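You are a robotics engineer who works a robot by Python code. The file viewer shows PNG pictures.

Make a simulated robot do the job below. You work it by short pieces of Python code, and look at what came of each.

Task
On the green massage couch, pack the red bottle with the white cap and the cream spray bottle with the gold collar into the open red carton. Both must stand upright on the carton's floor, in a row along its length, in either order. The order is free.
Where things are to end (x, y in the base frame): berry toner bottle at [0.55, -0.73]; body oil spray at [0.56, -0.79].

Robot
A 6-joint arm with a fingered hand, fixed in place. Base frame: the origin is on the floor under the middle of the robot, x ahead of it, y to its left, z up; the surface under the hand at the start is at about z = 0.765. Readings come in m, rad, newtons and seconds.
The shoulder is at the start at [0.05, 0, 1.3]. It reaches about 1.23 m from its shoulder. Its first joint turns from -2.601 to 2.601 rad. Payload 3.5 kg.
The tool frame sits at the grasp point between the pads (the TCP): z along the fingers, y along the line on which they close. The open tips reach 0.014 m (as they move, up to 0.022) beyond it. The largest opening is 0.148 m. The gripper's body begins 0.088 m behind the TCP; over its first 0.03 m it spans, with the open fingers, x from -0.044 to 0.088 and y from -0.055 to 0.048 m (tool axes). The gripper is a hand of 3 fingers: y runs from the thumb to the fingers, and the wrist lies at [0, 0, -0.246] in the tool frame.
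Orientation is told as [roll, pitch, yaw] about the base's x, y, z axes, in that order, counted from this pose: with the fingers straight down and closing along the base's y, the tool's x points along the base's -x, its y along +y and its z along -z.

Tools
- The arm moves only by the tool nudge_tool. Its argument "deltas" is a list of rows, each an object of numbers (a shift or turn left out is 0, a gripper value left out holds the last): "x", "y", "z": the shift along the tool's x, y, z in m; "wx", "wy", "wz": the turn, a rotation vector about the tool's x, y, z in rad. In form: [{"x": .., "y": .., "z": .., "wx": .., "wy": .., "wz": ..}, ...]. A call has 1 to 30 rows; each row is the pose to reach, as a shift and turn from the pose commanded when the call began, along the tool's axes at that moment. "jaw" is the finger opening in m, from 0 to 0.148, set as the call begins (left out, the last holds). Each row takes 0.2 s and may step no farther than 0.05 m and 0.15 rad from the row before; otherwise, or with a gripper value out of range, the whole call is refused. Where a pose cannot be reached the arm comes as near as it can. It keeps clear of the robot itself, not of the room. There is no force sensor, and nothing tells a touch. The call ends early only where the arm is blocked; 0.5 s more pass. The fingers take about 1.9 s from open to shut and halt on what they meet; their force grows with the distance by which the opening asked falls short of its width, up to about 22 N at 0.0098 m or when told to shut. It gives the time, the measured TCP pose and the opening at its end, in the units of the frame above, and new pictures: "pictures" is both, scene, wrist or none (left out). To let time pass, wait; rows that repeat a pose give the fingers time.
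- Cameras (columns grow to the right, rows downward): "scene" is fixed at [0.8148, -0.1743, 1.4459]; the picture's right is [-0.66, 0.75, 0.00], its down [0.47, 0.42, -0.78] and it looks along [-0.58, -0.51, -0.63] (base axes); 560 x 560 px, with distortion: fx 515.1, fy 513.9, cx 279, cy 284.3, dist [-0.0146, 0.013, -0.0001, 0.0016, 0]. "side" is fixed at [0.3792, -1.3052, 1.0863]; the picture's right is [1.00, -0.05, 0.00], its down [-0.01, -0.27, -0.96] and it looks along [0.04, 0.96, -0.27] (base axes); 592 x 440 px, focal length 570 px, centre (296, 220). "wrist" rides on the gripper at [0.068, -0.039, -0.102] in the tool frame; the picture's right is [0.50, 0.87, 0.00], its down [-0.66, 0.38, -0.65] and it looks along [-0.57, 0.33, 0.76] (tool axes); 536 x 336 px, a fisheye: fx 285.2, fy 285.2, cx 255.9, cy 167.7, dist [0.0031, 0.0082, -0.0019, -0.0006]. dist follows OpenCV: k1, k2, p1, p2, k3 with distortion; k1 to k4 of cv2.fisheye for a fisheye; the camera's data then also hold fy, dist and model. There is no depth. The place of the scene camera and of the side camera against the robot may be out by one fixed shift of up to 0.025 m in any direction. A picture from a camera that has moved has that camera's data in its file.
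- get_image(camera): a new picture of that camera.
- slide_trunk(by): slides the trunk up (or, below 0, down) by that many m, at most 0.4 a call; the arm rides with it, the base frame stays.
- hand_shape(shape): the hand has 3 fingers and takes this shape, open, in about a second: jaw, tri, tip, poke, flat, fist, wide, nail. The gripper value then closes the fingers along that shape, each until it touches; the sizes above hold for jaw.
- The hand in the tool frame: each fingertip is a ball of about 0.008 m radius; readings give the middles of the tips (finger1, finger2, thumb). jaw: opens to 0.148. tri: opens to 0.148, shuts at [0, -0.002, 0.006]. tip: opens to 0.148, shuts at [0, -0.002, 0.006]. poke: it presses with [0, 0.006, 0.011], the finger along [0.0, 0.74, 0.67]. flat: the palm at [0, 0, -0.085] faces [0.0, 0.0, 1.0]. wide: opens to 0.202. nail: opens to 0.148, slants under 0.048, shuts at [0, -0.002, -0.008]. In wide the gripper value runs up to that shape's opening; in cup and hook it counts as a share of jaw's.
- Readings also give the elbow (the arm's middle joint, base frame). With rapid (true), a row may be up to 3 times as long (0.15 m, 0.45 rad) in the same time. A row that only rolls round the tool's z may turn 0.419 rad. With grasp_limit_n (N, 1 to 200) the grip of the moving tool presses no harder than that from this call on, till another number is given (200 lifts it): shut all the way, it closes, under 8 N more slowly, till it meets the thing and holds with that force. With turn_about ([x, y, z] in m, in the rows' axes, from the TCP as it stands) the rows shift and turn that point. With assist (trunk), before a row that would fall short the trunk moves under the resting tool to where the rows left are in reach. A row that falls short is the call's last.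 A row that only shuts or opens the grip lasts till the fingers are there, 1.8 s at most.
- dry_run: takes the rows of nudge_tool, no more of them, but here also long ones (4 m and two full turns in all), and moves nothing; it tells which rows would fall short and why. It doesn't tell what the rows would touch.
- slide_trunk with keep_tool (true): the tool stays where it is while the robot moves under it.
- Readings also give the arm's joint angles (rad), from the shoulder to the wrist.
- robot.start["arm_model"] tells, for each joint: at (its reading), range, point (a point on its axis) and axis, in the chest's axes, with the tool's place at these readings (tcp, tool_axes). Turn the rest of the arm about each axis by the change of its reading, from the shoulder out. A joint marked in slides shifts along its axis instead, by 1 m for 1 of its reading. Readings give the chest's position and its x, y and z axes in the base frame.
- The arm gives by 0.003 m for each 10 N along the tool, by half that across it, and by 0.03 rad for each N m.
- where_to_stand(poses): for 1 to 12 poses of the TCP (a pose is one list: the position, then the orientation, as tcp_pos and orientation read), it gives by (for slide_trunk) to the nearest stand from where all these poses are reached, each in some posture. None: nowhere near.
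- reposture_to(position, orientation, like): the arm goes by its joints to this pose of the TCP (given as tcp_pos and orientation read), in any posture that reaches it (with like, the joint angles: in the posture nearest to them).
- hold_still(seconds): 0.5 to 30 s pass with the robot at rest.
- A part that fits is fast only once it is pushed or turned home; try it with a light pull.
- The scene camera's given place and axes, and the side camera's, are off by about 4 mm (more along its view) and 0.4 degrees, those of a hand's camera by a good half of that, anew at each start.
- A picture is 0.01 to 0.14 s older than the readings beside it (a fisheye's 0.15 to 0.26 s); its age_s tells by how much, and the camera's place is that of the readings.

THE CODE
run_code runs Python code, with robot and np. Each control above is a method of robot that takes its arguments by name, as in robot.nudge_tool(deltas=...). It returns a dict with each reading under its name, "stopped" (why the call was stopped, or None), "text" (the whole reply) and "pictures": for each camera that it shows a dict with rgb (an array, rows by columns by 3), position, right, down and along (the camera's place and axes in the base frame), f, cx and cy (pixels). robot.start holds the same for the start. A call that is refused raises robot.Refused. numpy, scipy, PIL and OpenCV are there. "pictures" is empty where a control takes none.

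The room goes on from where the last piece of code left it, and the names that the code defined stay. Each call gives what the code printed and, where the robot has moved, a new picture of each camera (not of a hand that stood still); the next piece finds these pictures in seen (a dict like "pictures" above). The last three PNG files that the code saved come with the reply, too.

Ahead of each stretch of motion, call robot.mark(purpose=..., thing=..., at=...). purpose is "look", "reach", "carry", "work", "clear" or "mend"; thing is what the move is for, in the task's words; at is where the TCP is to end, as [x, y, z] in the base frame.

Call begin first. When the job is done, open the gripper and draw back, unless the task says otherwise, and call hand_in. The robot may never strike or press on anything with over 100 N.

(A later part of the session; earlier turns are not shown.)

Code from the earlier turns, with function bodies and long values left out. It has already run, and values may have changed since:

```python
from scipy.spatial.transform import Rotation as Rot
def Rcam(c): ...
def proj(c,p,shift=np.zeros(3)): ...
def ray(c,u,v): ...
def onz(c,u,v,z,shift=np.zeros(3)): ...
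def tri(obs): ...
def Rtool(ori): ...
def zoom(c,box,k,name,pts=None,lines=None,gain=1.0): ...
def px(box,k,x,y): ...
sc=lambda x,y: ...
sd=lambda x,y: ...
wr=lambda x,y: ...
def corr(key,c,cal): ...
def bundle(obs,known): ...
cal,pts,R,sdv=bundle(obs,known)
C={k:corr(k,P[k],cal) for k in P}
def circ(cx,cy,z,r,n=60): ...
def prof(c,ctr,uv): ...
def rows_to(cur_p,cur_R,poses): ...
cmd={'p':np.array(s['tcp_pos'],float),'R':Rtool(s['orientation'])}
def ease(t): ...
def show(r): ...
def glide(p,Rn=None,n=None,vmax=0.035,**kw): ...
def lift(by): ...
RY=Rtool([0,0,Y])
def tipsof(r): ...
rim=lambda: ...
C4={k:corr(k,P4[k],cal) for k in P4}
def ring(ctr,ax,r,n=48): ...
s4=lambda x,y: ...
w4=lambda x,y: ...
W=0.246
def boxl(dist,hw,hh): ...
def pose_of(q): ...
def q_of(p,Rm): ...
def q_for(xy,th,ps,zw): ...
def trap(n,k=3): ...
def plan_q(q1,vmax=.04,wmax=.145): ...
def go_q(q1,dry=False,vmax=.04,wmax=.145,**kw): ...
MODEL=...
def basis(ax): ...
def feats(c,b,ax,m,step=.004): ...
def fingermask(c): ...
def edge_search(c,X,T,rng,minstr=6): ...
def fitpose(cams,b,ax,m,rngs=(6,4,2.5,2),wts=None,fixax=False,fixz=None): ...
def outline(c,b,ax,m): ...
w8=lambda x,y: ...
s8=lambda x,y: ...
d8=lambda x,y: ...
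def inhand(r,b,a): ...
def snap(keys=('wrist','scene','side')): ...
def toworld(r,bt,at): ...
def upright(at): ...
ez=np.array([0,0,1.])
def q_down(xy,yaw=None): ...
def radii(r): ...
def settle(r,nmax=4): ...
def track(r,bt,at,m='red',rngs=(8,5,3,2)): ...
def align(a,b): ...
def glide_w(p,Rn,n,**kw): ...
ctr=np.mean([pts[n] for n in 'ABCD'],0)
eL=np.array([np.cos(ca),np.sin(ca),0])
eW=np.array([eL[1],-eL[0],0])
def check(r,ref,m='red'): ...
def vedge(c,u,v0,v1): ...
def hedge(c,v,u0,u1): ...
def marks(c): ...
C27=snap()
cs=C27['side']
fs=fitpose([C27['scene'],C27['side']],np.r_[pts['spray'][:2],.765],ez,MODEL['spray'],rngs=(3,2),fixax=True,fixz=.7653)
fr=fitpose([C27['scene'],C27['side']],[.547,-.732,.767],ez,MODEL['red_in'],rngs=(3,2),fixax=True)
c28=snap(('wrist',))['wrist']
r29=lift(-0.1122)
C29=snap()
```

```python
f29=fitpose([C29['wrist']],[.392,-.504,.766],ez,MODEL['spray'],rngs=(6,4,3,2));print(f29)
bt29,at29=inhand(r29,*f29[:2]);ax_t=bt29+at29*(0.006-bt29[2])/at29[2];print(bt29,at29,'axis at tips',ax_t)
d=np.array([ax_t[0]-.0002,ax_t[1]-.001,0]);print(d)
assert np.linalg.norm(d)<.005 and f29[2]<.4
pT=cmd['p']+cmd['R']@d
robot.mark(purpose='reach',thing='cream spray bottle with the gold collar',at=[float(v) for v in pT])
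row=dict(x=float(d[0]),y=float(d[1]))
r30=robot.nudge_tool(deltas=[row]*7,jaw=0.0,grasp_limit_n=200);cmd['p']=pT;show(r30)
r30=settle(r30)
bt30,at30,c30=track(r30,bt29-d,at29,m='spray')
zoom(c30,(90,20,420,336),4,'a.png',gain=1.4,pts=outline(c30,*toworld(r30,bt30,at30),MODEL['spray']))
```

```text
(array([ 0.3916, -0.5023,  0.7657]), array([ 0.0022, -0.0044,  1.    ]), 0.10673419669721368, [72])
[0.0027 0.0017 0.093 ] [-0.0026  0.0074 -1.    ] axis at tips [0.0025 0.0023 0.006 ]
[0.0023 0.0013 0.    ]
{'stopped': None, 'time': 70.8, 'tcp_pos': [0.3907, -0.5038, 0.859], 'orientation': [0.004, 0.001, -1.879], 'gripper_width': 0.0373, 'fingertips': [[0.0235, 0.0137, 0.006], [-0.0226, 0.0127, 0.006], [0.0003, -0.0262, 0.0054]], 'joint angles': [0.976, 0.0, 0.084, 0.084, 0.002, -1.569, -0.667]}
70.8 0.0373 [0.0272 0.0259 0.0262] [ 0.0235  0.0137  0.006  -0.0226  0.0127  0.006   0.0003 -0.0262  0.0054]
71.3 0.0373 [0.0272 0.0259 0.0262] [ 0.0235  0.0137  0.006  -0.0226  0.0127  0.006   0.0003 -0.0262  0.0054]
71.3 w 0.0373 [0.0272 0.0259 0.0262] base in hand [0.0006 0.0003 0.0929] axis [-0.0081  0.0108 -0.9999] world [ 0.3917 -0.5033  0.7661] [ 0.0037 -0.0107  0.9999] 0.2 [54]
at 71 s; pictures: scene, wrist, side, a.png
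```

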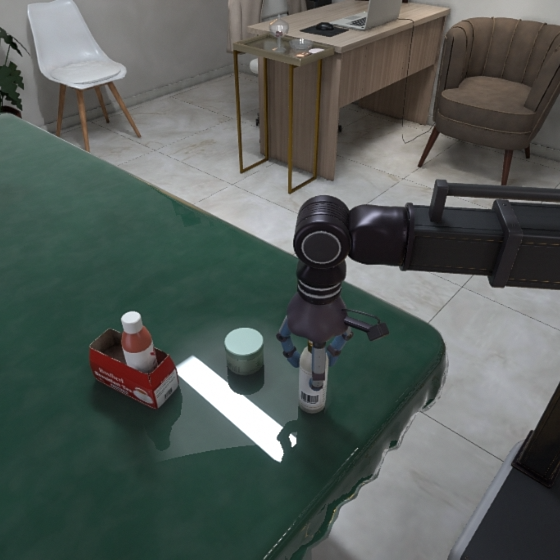

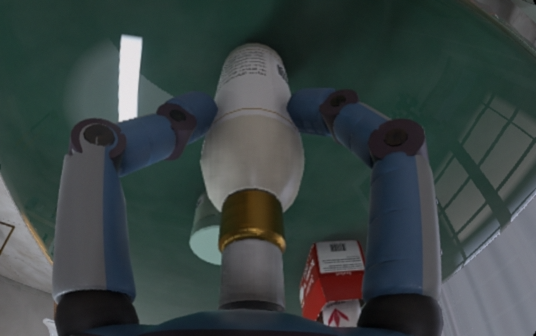

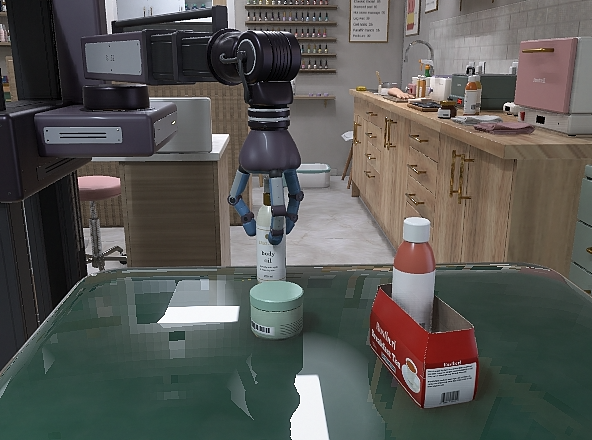

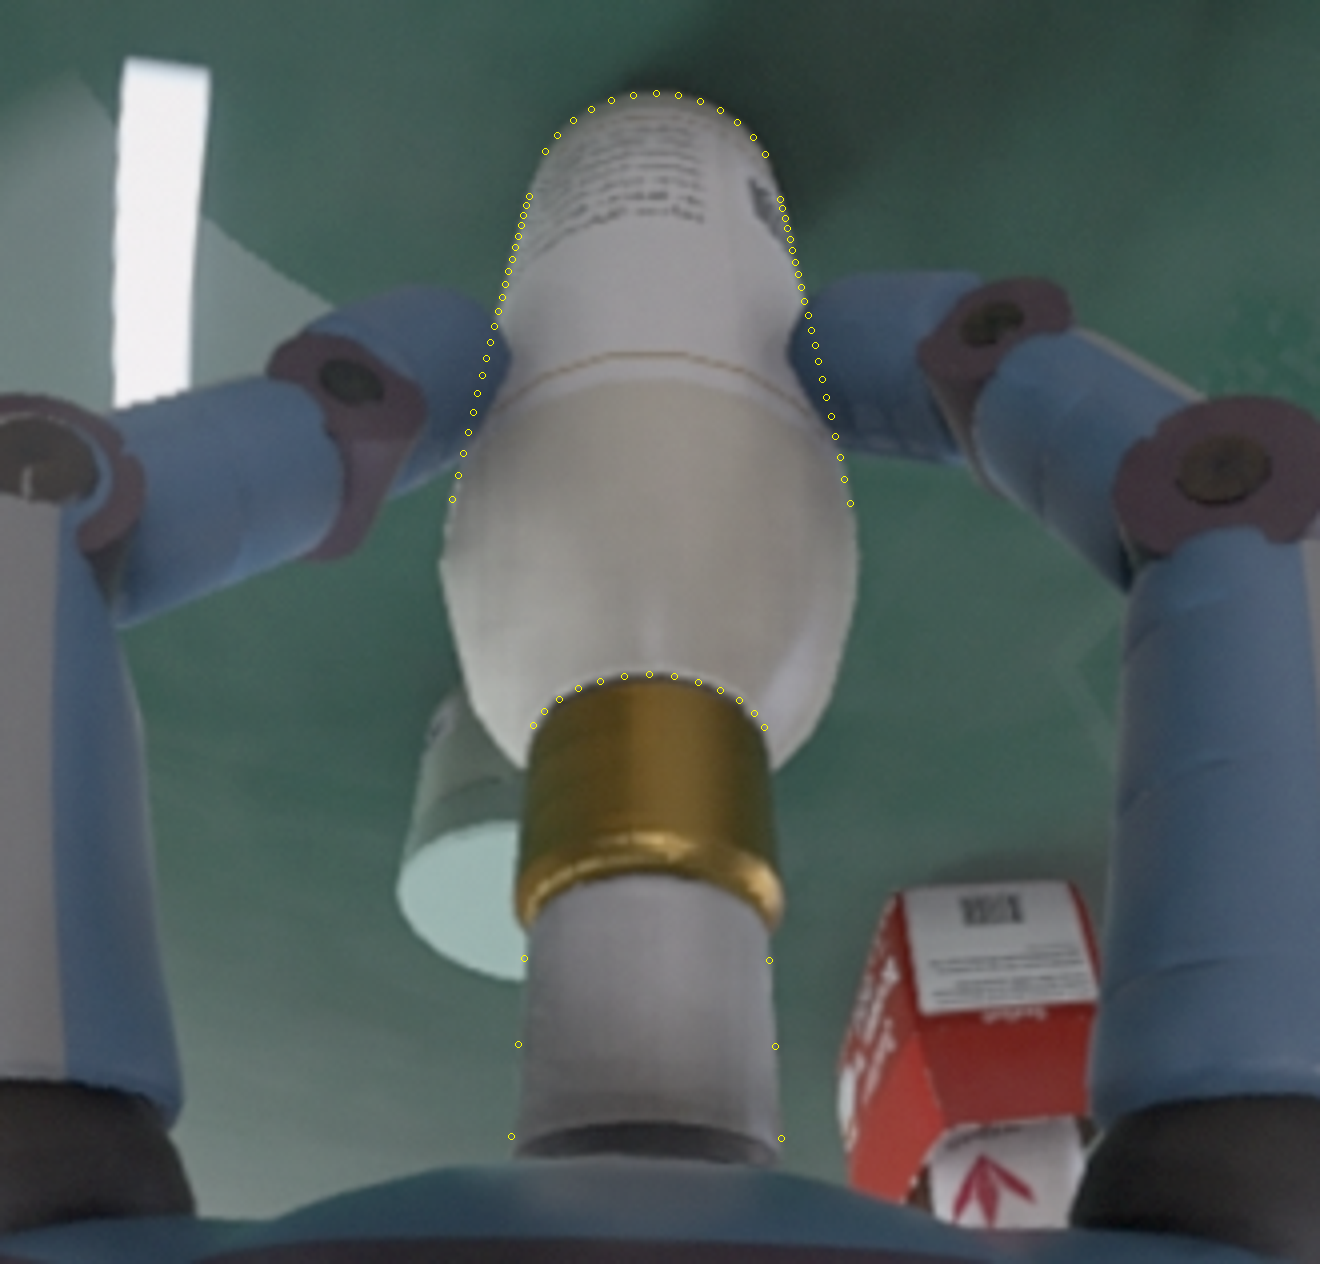

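```python
robot.mark(purpose='carry',thing='cream spray bottle with the gold collar',at=[.3907,-.5038,.951])
r31=lift(0.006)
bt31,at31,c31=track(r31,bt30,at30,m='spray')
print(vedge(c30,252,178,200),vedge(c31,252,178,200))
if abs(vedge(c30,252,178,200)-vedge(c31,252,178,200))<1.5 and abs(bt31[2]-bt30[2])<.002:
    r32=lift(0.086)
    bt32,at32,c32=track(r32,bt31,at31,m='spray');print(vedge(c32,252,178,200))
```

```text
{'stopped': None, 'time': 72.0, 'tcp_pos': [0.3913, -0.5039, 0.8668], 'orientation': [0.004, 0.001, -1.879], 'gripper_width': 0.0373, 'fingertips': [[0.0235, 0.0137, 0.006], [-0.0226, 0.0127, 0.006], [0.0003, -0.0262, 0.0054]], 'joint angles': [0.976, 0.0, 0.084, 0.084, 0.002, -1.569, -0.667]}
72.0 w 0.0373 [0.0272 0.0259 0.0262] base in hand [-0.0001 -0.0013  0.0947] axis [-0.0083  0.0102 -0.9999] world [ 0.3904 -0.5036  0.7721] [ 0.003  -0.0108  0.9999] 0.17 [54]
187.94 187.95
{'stopped': None, 'time': 73.4, 'tcp_pos': [0.3912, -0.5041, 0.9519], 'orientation': [0.004, 0.001, -1.879], 'gripper_width': 0.0375, 'fingertips': [[0.0227, 0.013, 0.0058], [-0.0226, 0.0127, 0.006], [0.0003, -0.0262, 0.0054]], 'joint angles': [0.976, 0.0, 0.084, 0.084, 0.002, -1.569, -0.667]}
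73.4 w 0.0375 [0.0262 0.0259 0.0262] base in hand [0.001  0.0001 0.0928] axis [-0.0086  0.0116 -0.9999] world [ 0.392  -0.5032  0.8591] [ 0.0044 -0.0115  0.9999] 0.2 [54]
188.61
at 73 s; pictures: scene, wrist, side
```

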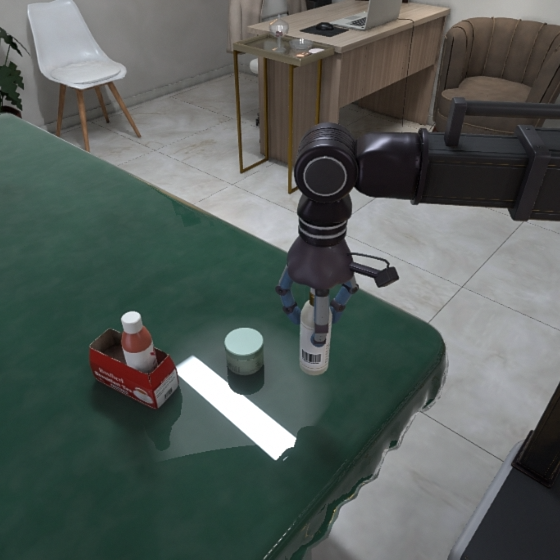

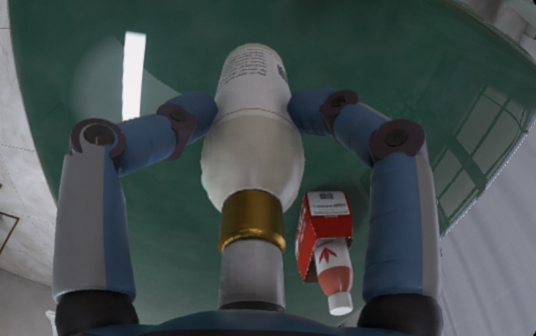

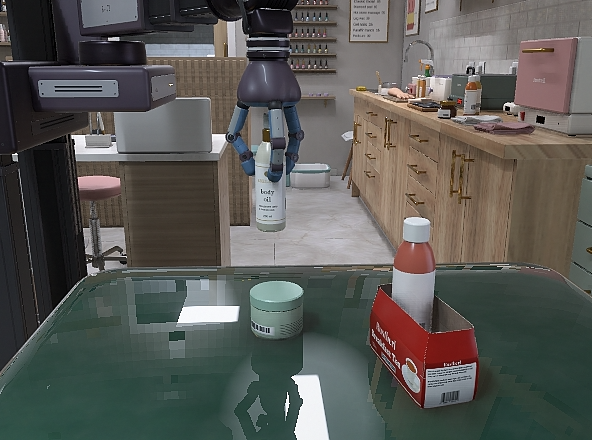

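```python
C32=snap(('scene','side'))
MODEL['spray_f']=dict(sil=[(.008,.07,.0222)],rings=[],H=.1686)
b32,a32=toworld(r32,bt32,at32)
f=fitpose([C32['scene'],C32['side']],b32,a32,MODEL['spray'],rngs=(3,2));print(f,'nominal',cmd['p']+cmd['R']@bt32)
at_use=at32+np.array([.003,-.003,0]);at_use/=np.linalg.norm(at_use)
Rn=align(RY@at_use,ez)@RY
tgt2=ctr-eL*.031+eW*.001
pT=tgt2+np.array([.003,.0017,0])-Rn@bt32
p0=cmd['p'].copy();p1=np.array([.425,-.66,0]);p2=pT-eW*.115-eL*.012
n=16;zw=(cmd['p']-W*cmd['R'][:,2])[2];w=Rot.from_matrix(cmd['R'].T@Rn).as_rotvec();poses=[]
bez=lambda t:(1-t)**3*p0+3*(1-t)**2*t*p1+3*(1-t)*t*t*p2+t**3*pT
for i in range(n):
    t=ease((i+1)/n);Rm=cmd['R']@Rot.from_rotvec(w*t).as_matrix();q=bez(t);q[2]=zw+W*Rm[2,2];poses.append((q,Rm))
path=np.array([bez(t)[:2] for t in np.linspace(0,1,200)])
dmin=np.linalg.norm(path-fr[0][:2],axis=1).min()
steps=np.linalg.norm(np.diff([cmd['p']]+[p for p,_ in poses],axis=0),axis=1)
print(tgt2,pT,'nearest to red',dmin,'max step',steps.max())
rows=rows_to(cmd['p'],cmd['R'],poses);print(robot.dry_run(deltas=rows)['text'])
assert dmin>.054 and steps.max()<.048
robot.mark(purpose='carry',thing='cream spray bottle with the gold collar',at=[float(v) for v in poses[-1][0]])
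r33=robot.nudge_tool(deltas=rows);cmd['p'],cmd['R']=poses[-1];show(r33)
bt33,at33,c33=track(r33,bt32,at32,m='spray',rngs=(3,2))
C33=snap(('scene','side'))
b33,a33=toworld(r33,bt33,at33)
f33=fitpose([C33['scene'],C33['side']],b33,a33,MODEL['spray'],rngs=(3,2));print(f33)
print((b33-ctr)@eW,(b33-ctr)@eL,(f33[0]-ctr)@eW,(f33[0]-ctr)@eL)
zoom(c33,(195,0,315,115),11,'a.png',gain=1.6,lines=[proj(c33,circ(*b33[:2],.844,.0222)),proj(c33,circ(*b33[:2],b33[2]+.004,.0222))])
zoom(C33['side'],(360,220,490,370),8,'c.png',gain=1.4,lines=[proj(C33['side'],rim()),proj(C33['side'],circ(*f33[0][:2],.844,.0222))])
```

```text
(array([ 0.3911, -0.5057,  0.8572]), array([ 0.0058, -0.0012,  1.    ]), 0.16284829039335835, [55, 62]) nominal [ 0.3931 -0.5016  0.8581]
[ 0.5596 -0.7899  0.844 ] [ 0.5616 -0.7883  0.9368] nearest to red 0.05705217730270317 max step 0.03982739176339268
every row is in reach
fingertips at the last pose, as now bent (base frame): [[0.58, -0.771, 0.945], [0.566, -0.815, 0.946], [0.536, -0.781, 0.946]]
{'stopped': None, 'time': 77.0, 'tcp_pos': [0.5618, -0.789, 0.9519], 'orientation': [0.014, -0.004, -1.882], 'gripper_width': 0.0376, 'fingertips': [[0.0229, 0.014, 0.0065], [-0.0225, 0.0139, 0.0057], [0.0003, -0.0262, 0.0054]], 'joint angles': [0.997, 0.0, 0.248, 0.248, 0.005, -1.557, -0.688]}
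77.0 w 0.0376 [0.0268 0.0264 0.0262] base in hand [ 0.0003 -0.0008  0.0942] axis [-0.0099  0.0137 -0.9999] world [ 0.5622 -0.7892  0.8577] [-0.0021 -0.0055  1.    ] 0.22 [54]
(array([ 0.5596, -0.7928,  0.8572]), array([0.0039, 0.0055, 1.    ]), 0.34567883052527537, [54, 61])
0.0037623471036418847 -0.0309047505283511 0.0004679950175987695 -0.03386627656397759
at 77 s; pictures: scene, wrist, side, a.png, c.png
```

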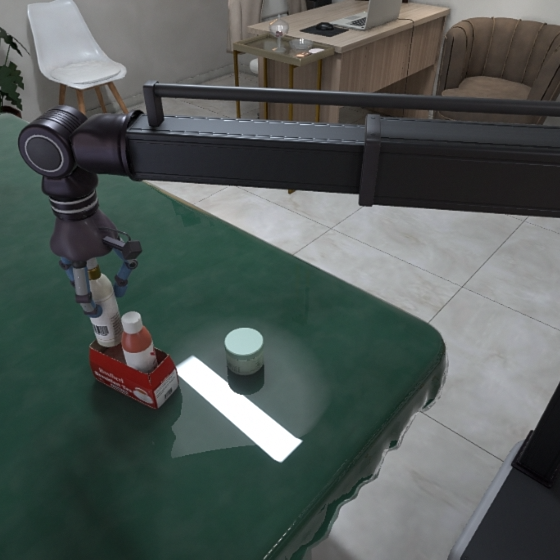

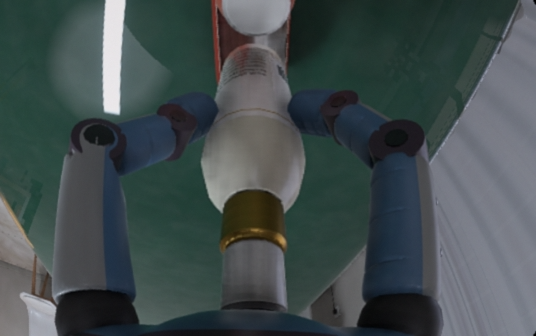

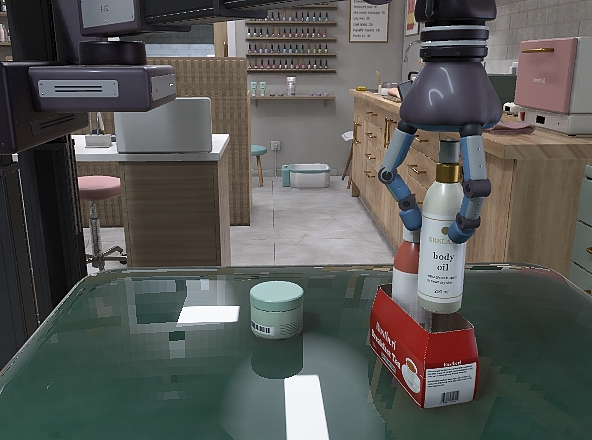

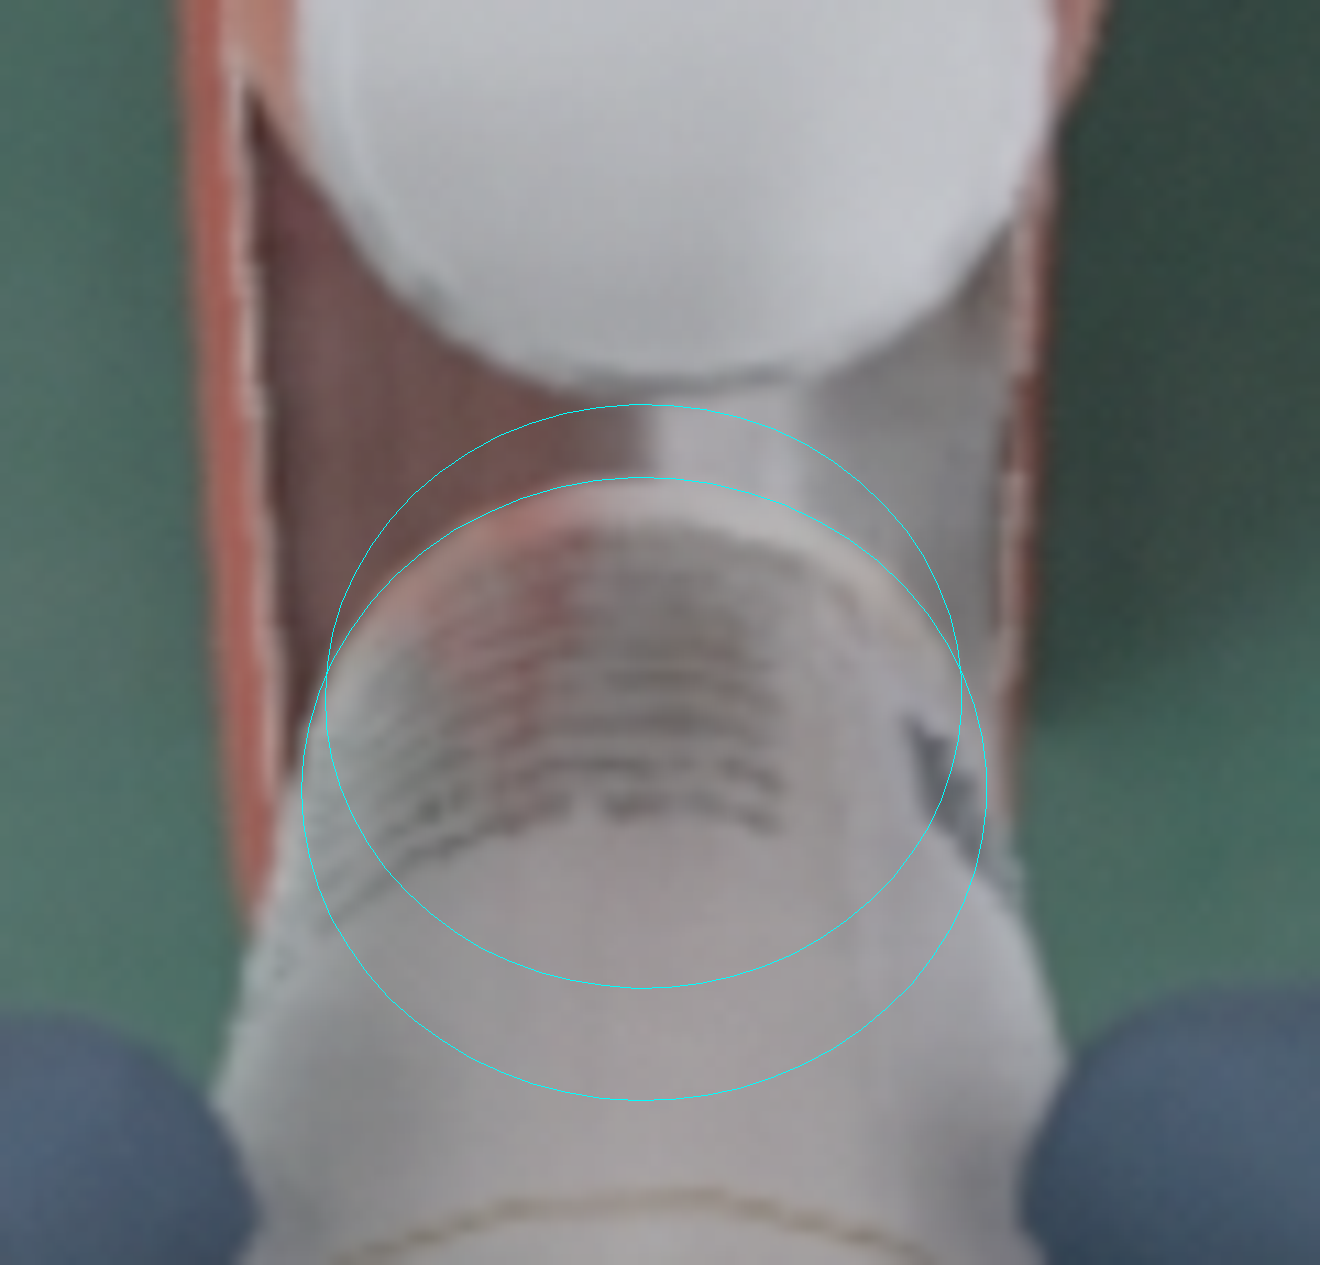

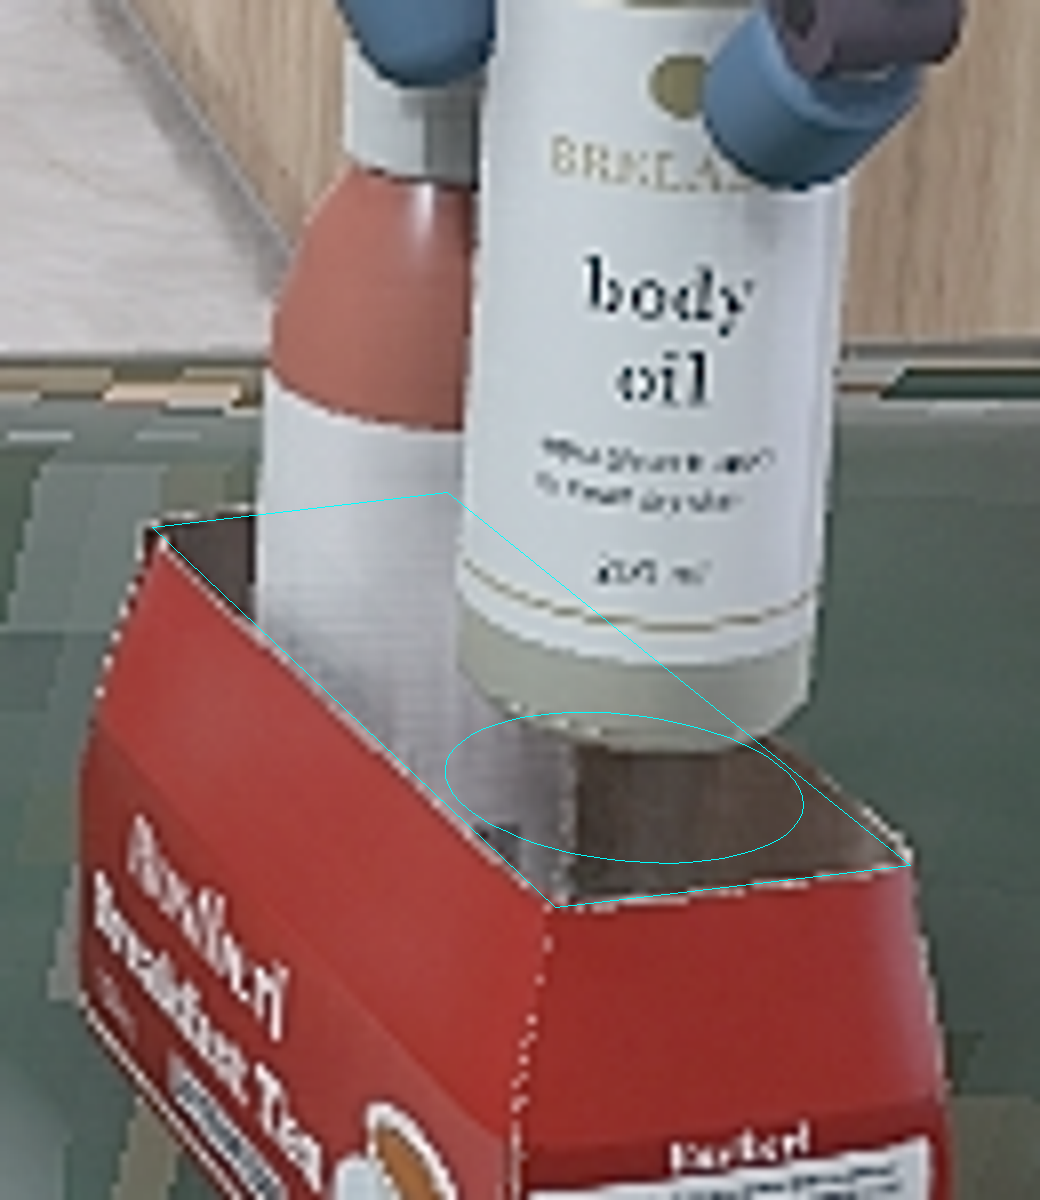

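```python
robot.mark(purpose='carry',thing='cream spray bottle with the gold collar',at=[.5618,-.789,.862])
ms=lambda c:np.array([vedge(c,254,178,205),hedge(c,165,193,213),hedge(c,165,295,315),hedge(c,290,213,230),hedge(c,290,278,297)])
m0=ms(c33);print(m0)
r34=lift(-0.026)
c34=snap(('wrist',))['wrist'];print(ms(c34))
if np.abs(ms(c34)-m0)[:3].max()<1.0:
    r35=lift(-0.0632)
    C35=snap();print(ms(C35['wrist']))
    MODEL['spray_in']=dict(sil=[(.08,.098,.0222),(.130,.145,.0111),(.150,.165,.0096)],rings=[(.1285,.0111)],H=.1686)
    print(fitpose([C35['scene'],C35['side']],f33[0]-[0,0,.089],ez,MODEL['spray_in'],rngs=(3,2),fixax=True))
    zoom(C35['side'],(350,200,510,420),5,'b.png',gain=1.4,lines=[proj(C['side'],rim())])
```

```text
[188.94 200.81 304.85 221.82 285.74]
{'stopped': None, 'time': 77.9, 'tcp_pos': [0.5609, -0.7901, 0.9244], 'orientation': [0.014, -0.004, -1.882], 'gripper_width': 0.0376, 'fingertips': [[0.0229, 0.014, 0.0065], [-0.0225, 0.0139, 0.0057], [0.0003, -0.0262, 0.0054]], 'joint angles': [0.997, 0.0, 0.248, 0.248, 0.003, -1.557, -0.688]}
[188.92 200.83 304.81 221.82 285.77]
{'stopped': None, 'time': 79.3, 'tcp_pos': [0.5601, -0.7885, 0.8618], 'orientation': [0.014, -0.004, -1.882], 'gripper_width': 0.0376, 'fingertips': [[0.0229, 0.014, 0.0065], [-0.0225, 0.0139, 0.0057], [0.0003, -0.0262, 0.0054]], 'joint angles': [0.997, 0.0, 0.248, 0.248, 0.003, -1.557, -0.688]}
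[185.86 197.01 295.66 221.64 285.72]
(array([ 0.56  , -0.7916,  0.7695]), array([0., 0., 1.]), 0.20789061369686196, [22, 20])
at 79 s; pictures: scene, wrist, side, b.png
```

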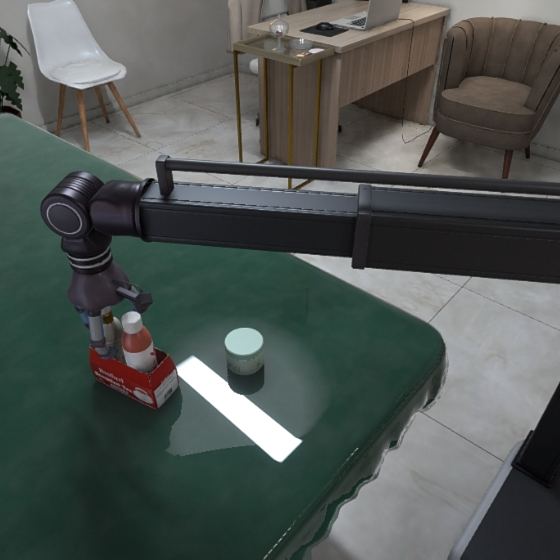

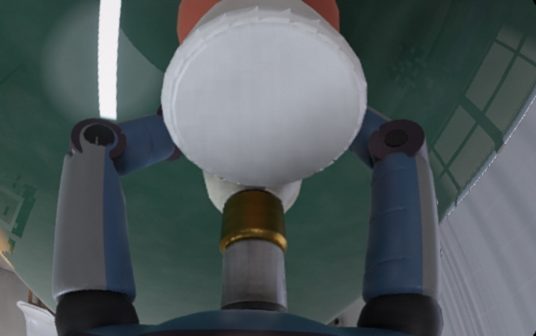

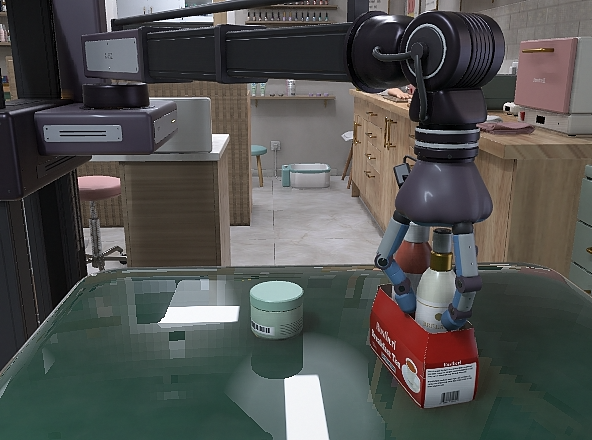

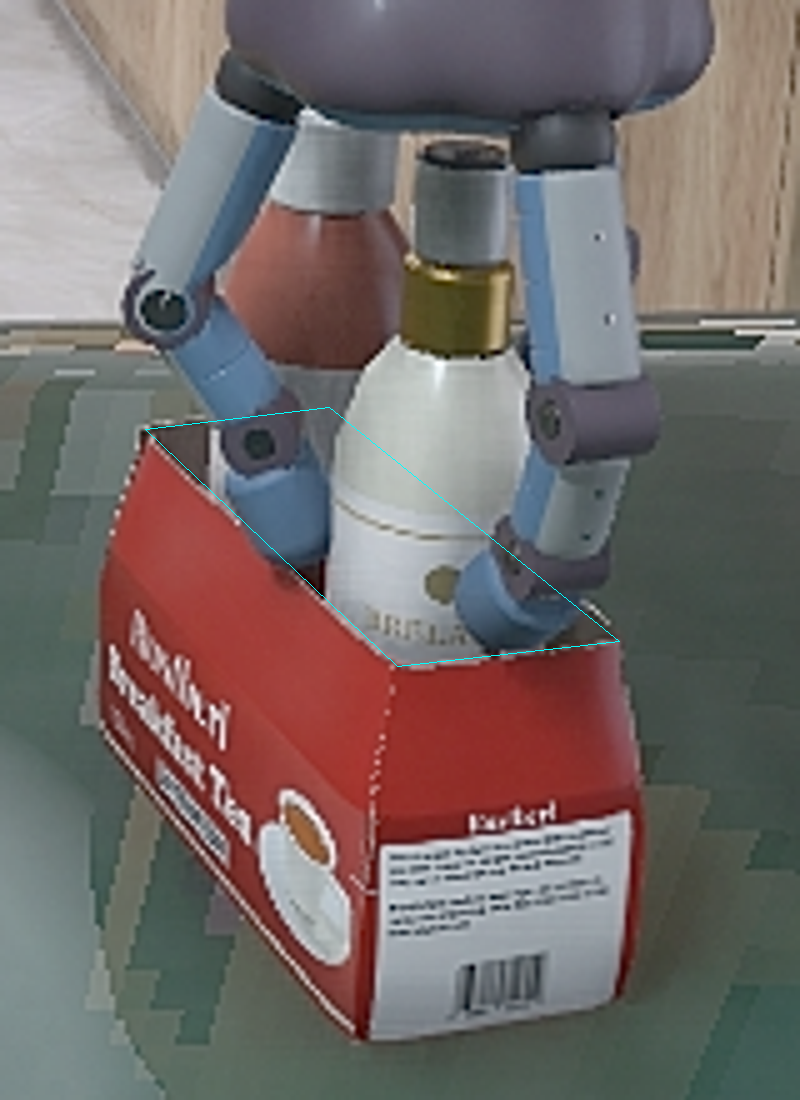

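```python
robot.mark(purpose='clear',thing='cream spray bottle with the gold collar',at=[.561,-.789,.862])
r36=robot.nudge_tool(deltas=[{}],grasp_limit_n=2);show(r36)
r36=robot.nudge_tool(deltas=[{}],jaw=0.08);show(r36)
C36=snap(('scene','side'))
print(fitpose([C36['scene'],C36['side']],[.56,-.7916,.768],ez,MODEL['spray_in'],rngs=(3,2),fixax=True))
zoom(C36['side'],(350,200,510,420),5,'b.png',gain=1.4,lines=[proj(C['side'],rim())])
```

```text
{'stopped': None, 'time': 80.1, 'tcp_pos': [0.5601, -0.7886, 0.8618], 'orientation': [0.014, -0.004, -1.882], 'gripper_width': 0.0383, 'fingertips': [[0.0243, 0.0152, 0.0062], [-0.0235, 0.0138, 0.0067], [0.0004, -0.0271, 0.006]], 'joint angles': [0.998, 0.0, 0.248, 0.248, 0.005, -1.557, -0.688]}
{'stopped': None, 'time': 81.6, 'tcp_pos': [0.561, -0.7901, 0.8614], 'orientation': [0.014, -0.004, -1.882], 'gripper_width': 0.0797, 'fingertips': [[0.0421, 0.0244, 0.0058], [-0.0404, 0.0244, 0.0059], [-0.0008, -0.048, 0.0056]], 'joint angles': [0.998, 0.0, 0.248, 0.248, 0.005, -1.557, -0.688]}
(array([ 0.5602, -0.7918,  0.7683]), array([0., 0., 1.]), 0.3430560457156022, [23, 27])
at 82 s; pictures: scene, wrist, side, b.png
```

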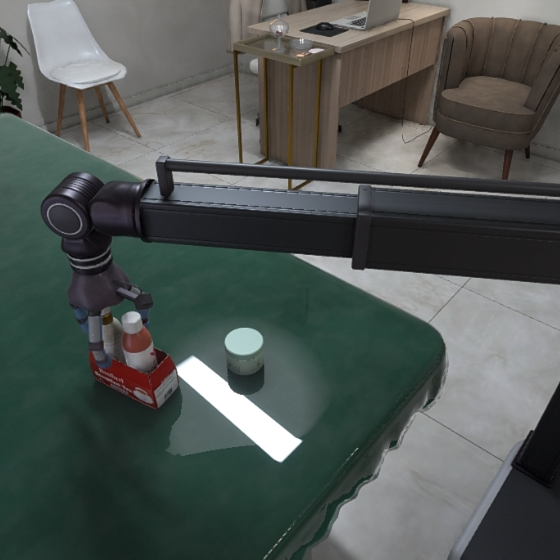

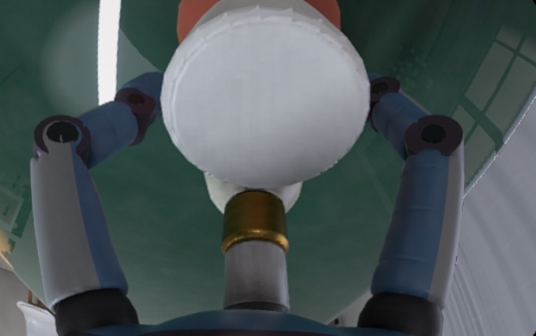

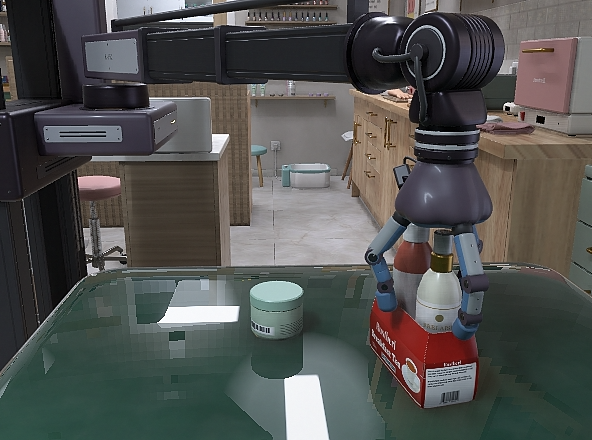

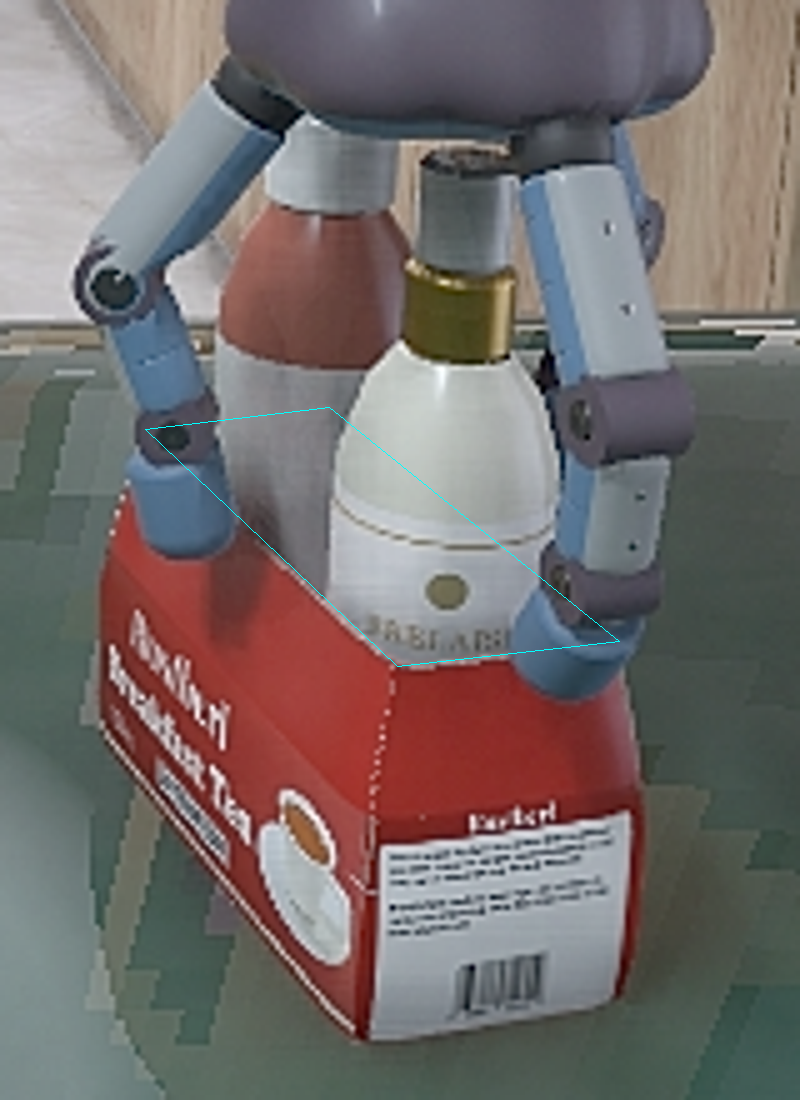

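```python
robot.mark(purpose='clear',thing='cream spray bottle with the gold collar',at=[.561,-.79,1.05])
r37=lift(0.19)
CF=snap()
print('red',fitpose([CF['scene'],CF['side']],fr[0],ez,MODEL['red_in'],rngs=(2,1.5),fixax=True))
print('spray',fitpose([CF['scene'],CF['side']],[.56,-.7916,.768],ez,MODEL['spray_in'],rngs=(2,1.5),fixax=True))
LL=lambda c:[proj(c,rim()),proj(c,circ(*fr[0][:2],.7673+.163,.0138)),proj(c,circ(.5602,-.7918,.7673+.1686,.0095)),proj(c,circ(*pts['jar'],.034))]
zoom(CF['side'],(230,190,510,420),4,'a.png',gain=1.3,lines=LL(CF['side']))
zoom(CF['scene'],(70,290,280,420),6,'b.png',gain=1.4,lines=LL(CF['scene']))
zoom(CF['wrist'],(190,0,330,110),8,'c.png',gain=1.3)
```

```text
{'stopped': None, 'time': 84.2, 'tcp_pos': [0.5612, -0.7889, 1.0518], 'orientation': [0.014, -0.004, -1.882], 'gripper_width': 0.0798, 'fingertips': [[0.0421, 0.0244, 0.0058], [-0.0404, 0.0244, 0.0059], [-0.0008, -0.048, 0.0056]], 'joint angles': [0.998, 0.0, 0.248, 0.248, 0.005, -1.557, -0.688]}
red (array([ 0.5488, -0.7328,  0.7673]), array([0., 0., 1.]), 0.19823104807557454, [37, 31])
spray (array([ 0.56  , -0.7917,  0.7683]), array([0., 0., 1.]), 0.20465565652965623, [33, 33])
at 84 s; pictures: scene, wrist, side, a.png, b.png, c.png
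```

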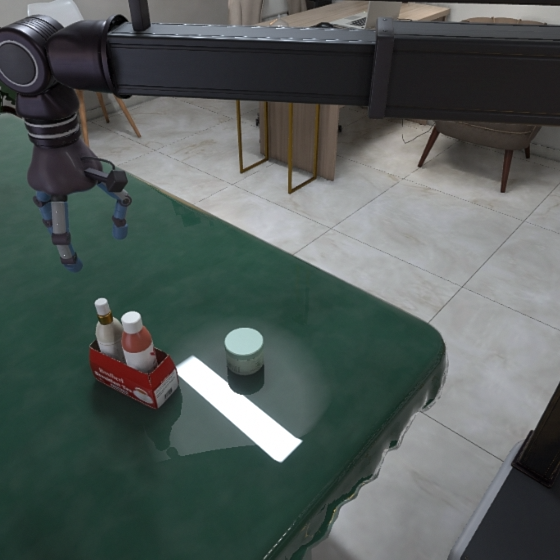

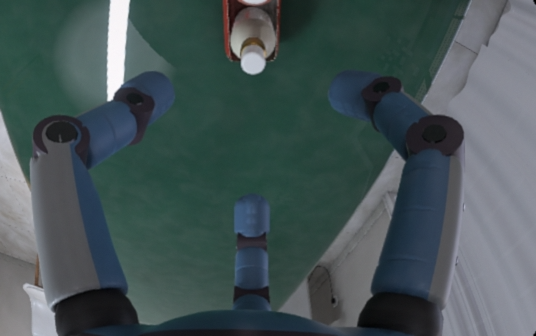

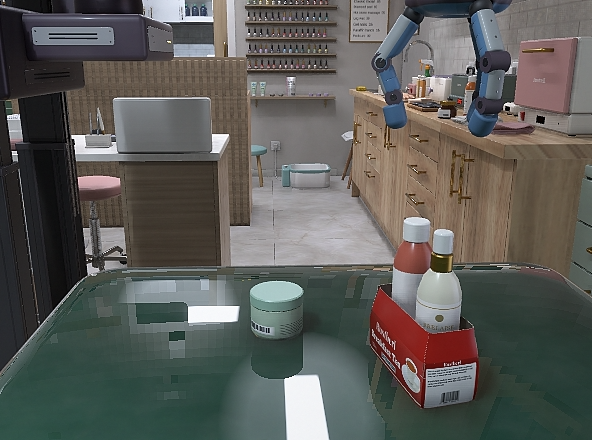

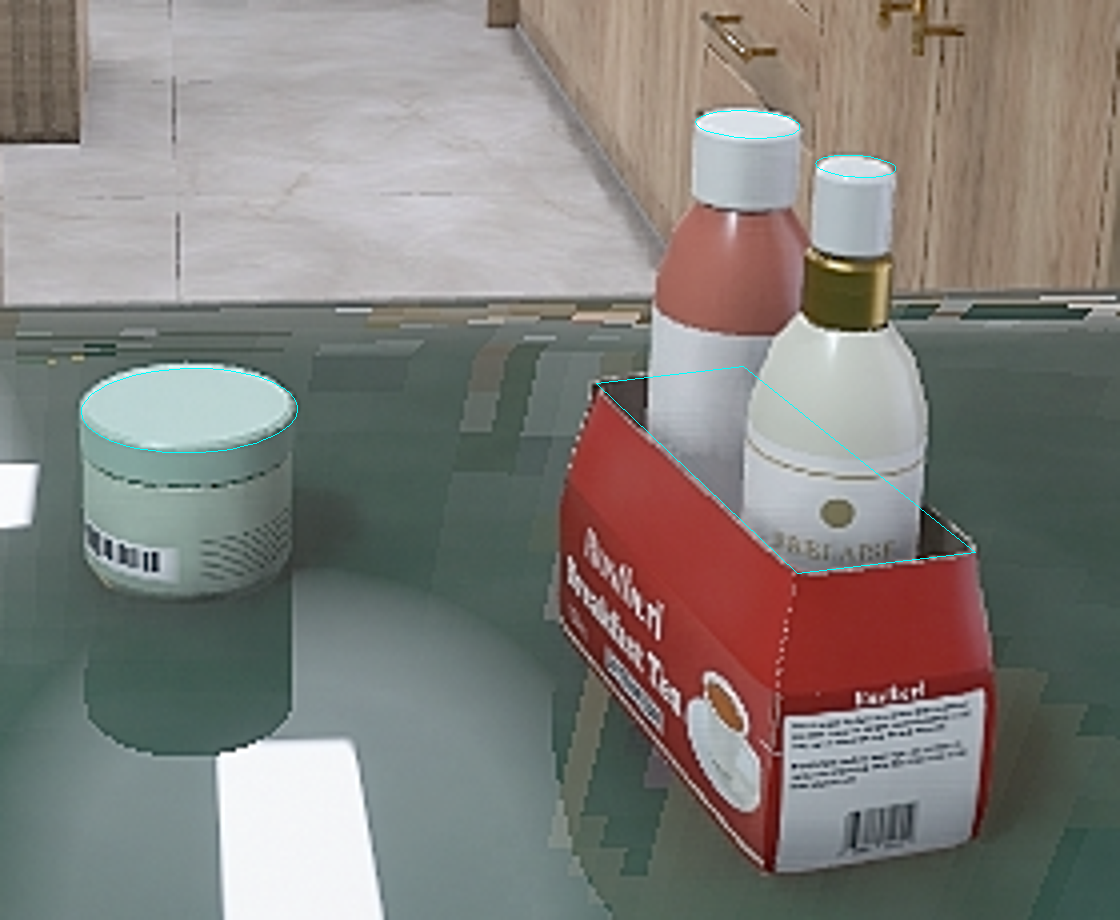

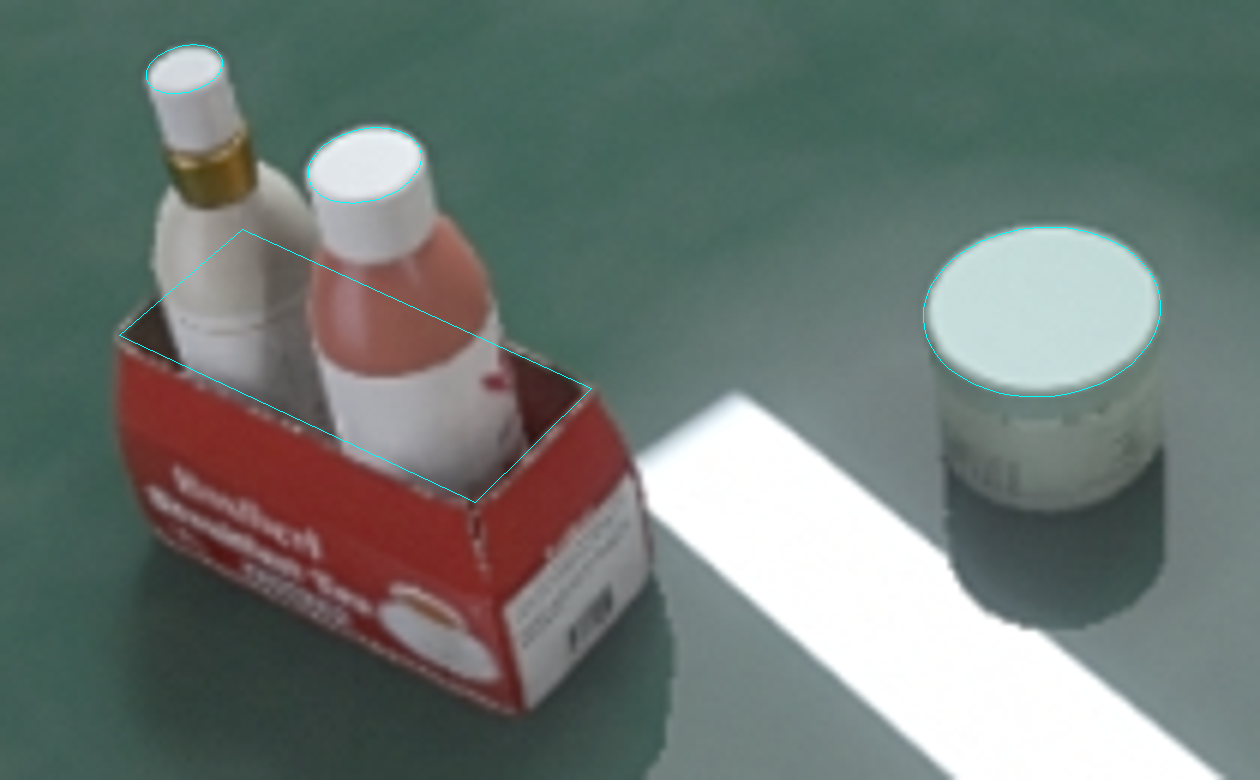

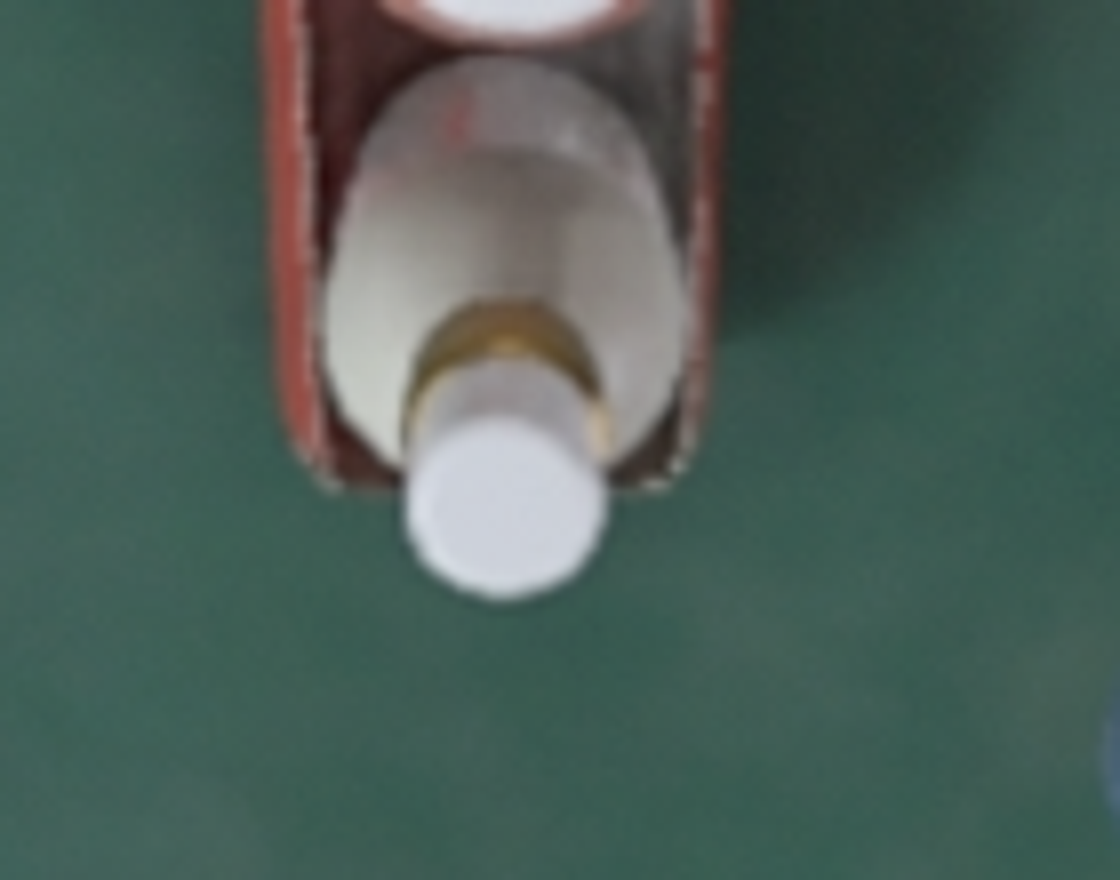

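Request:
hand_in()

```text
Handed in.
```

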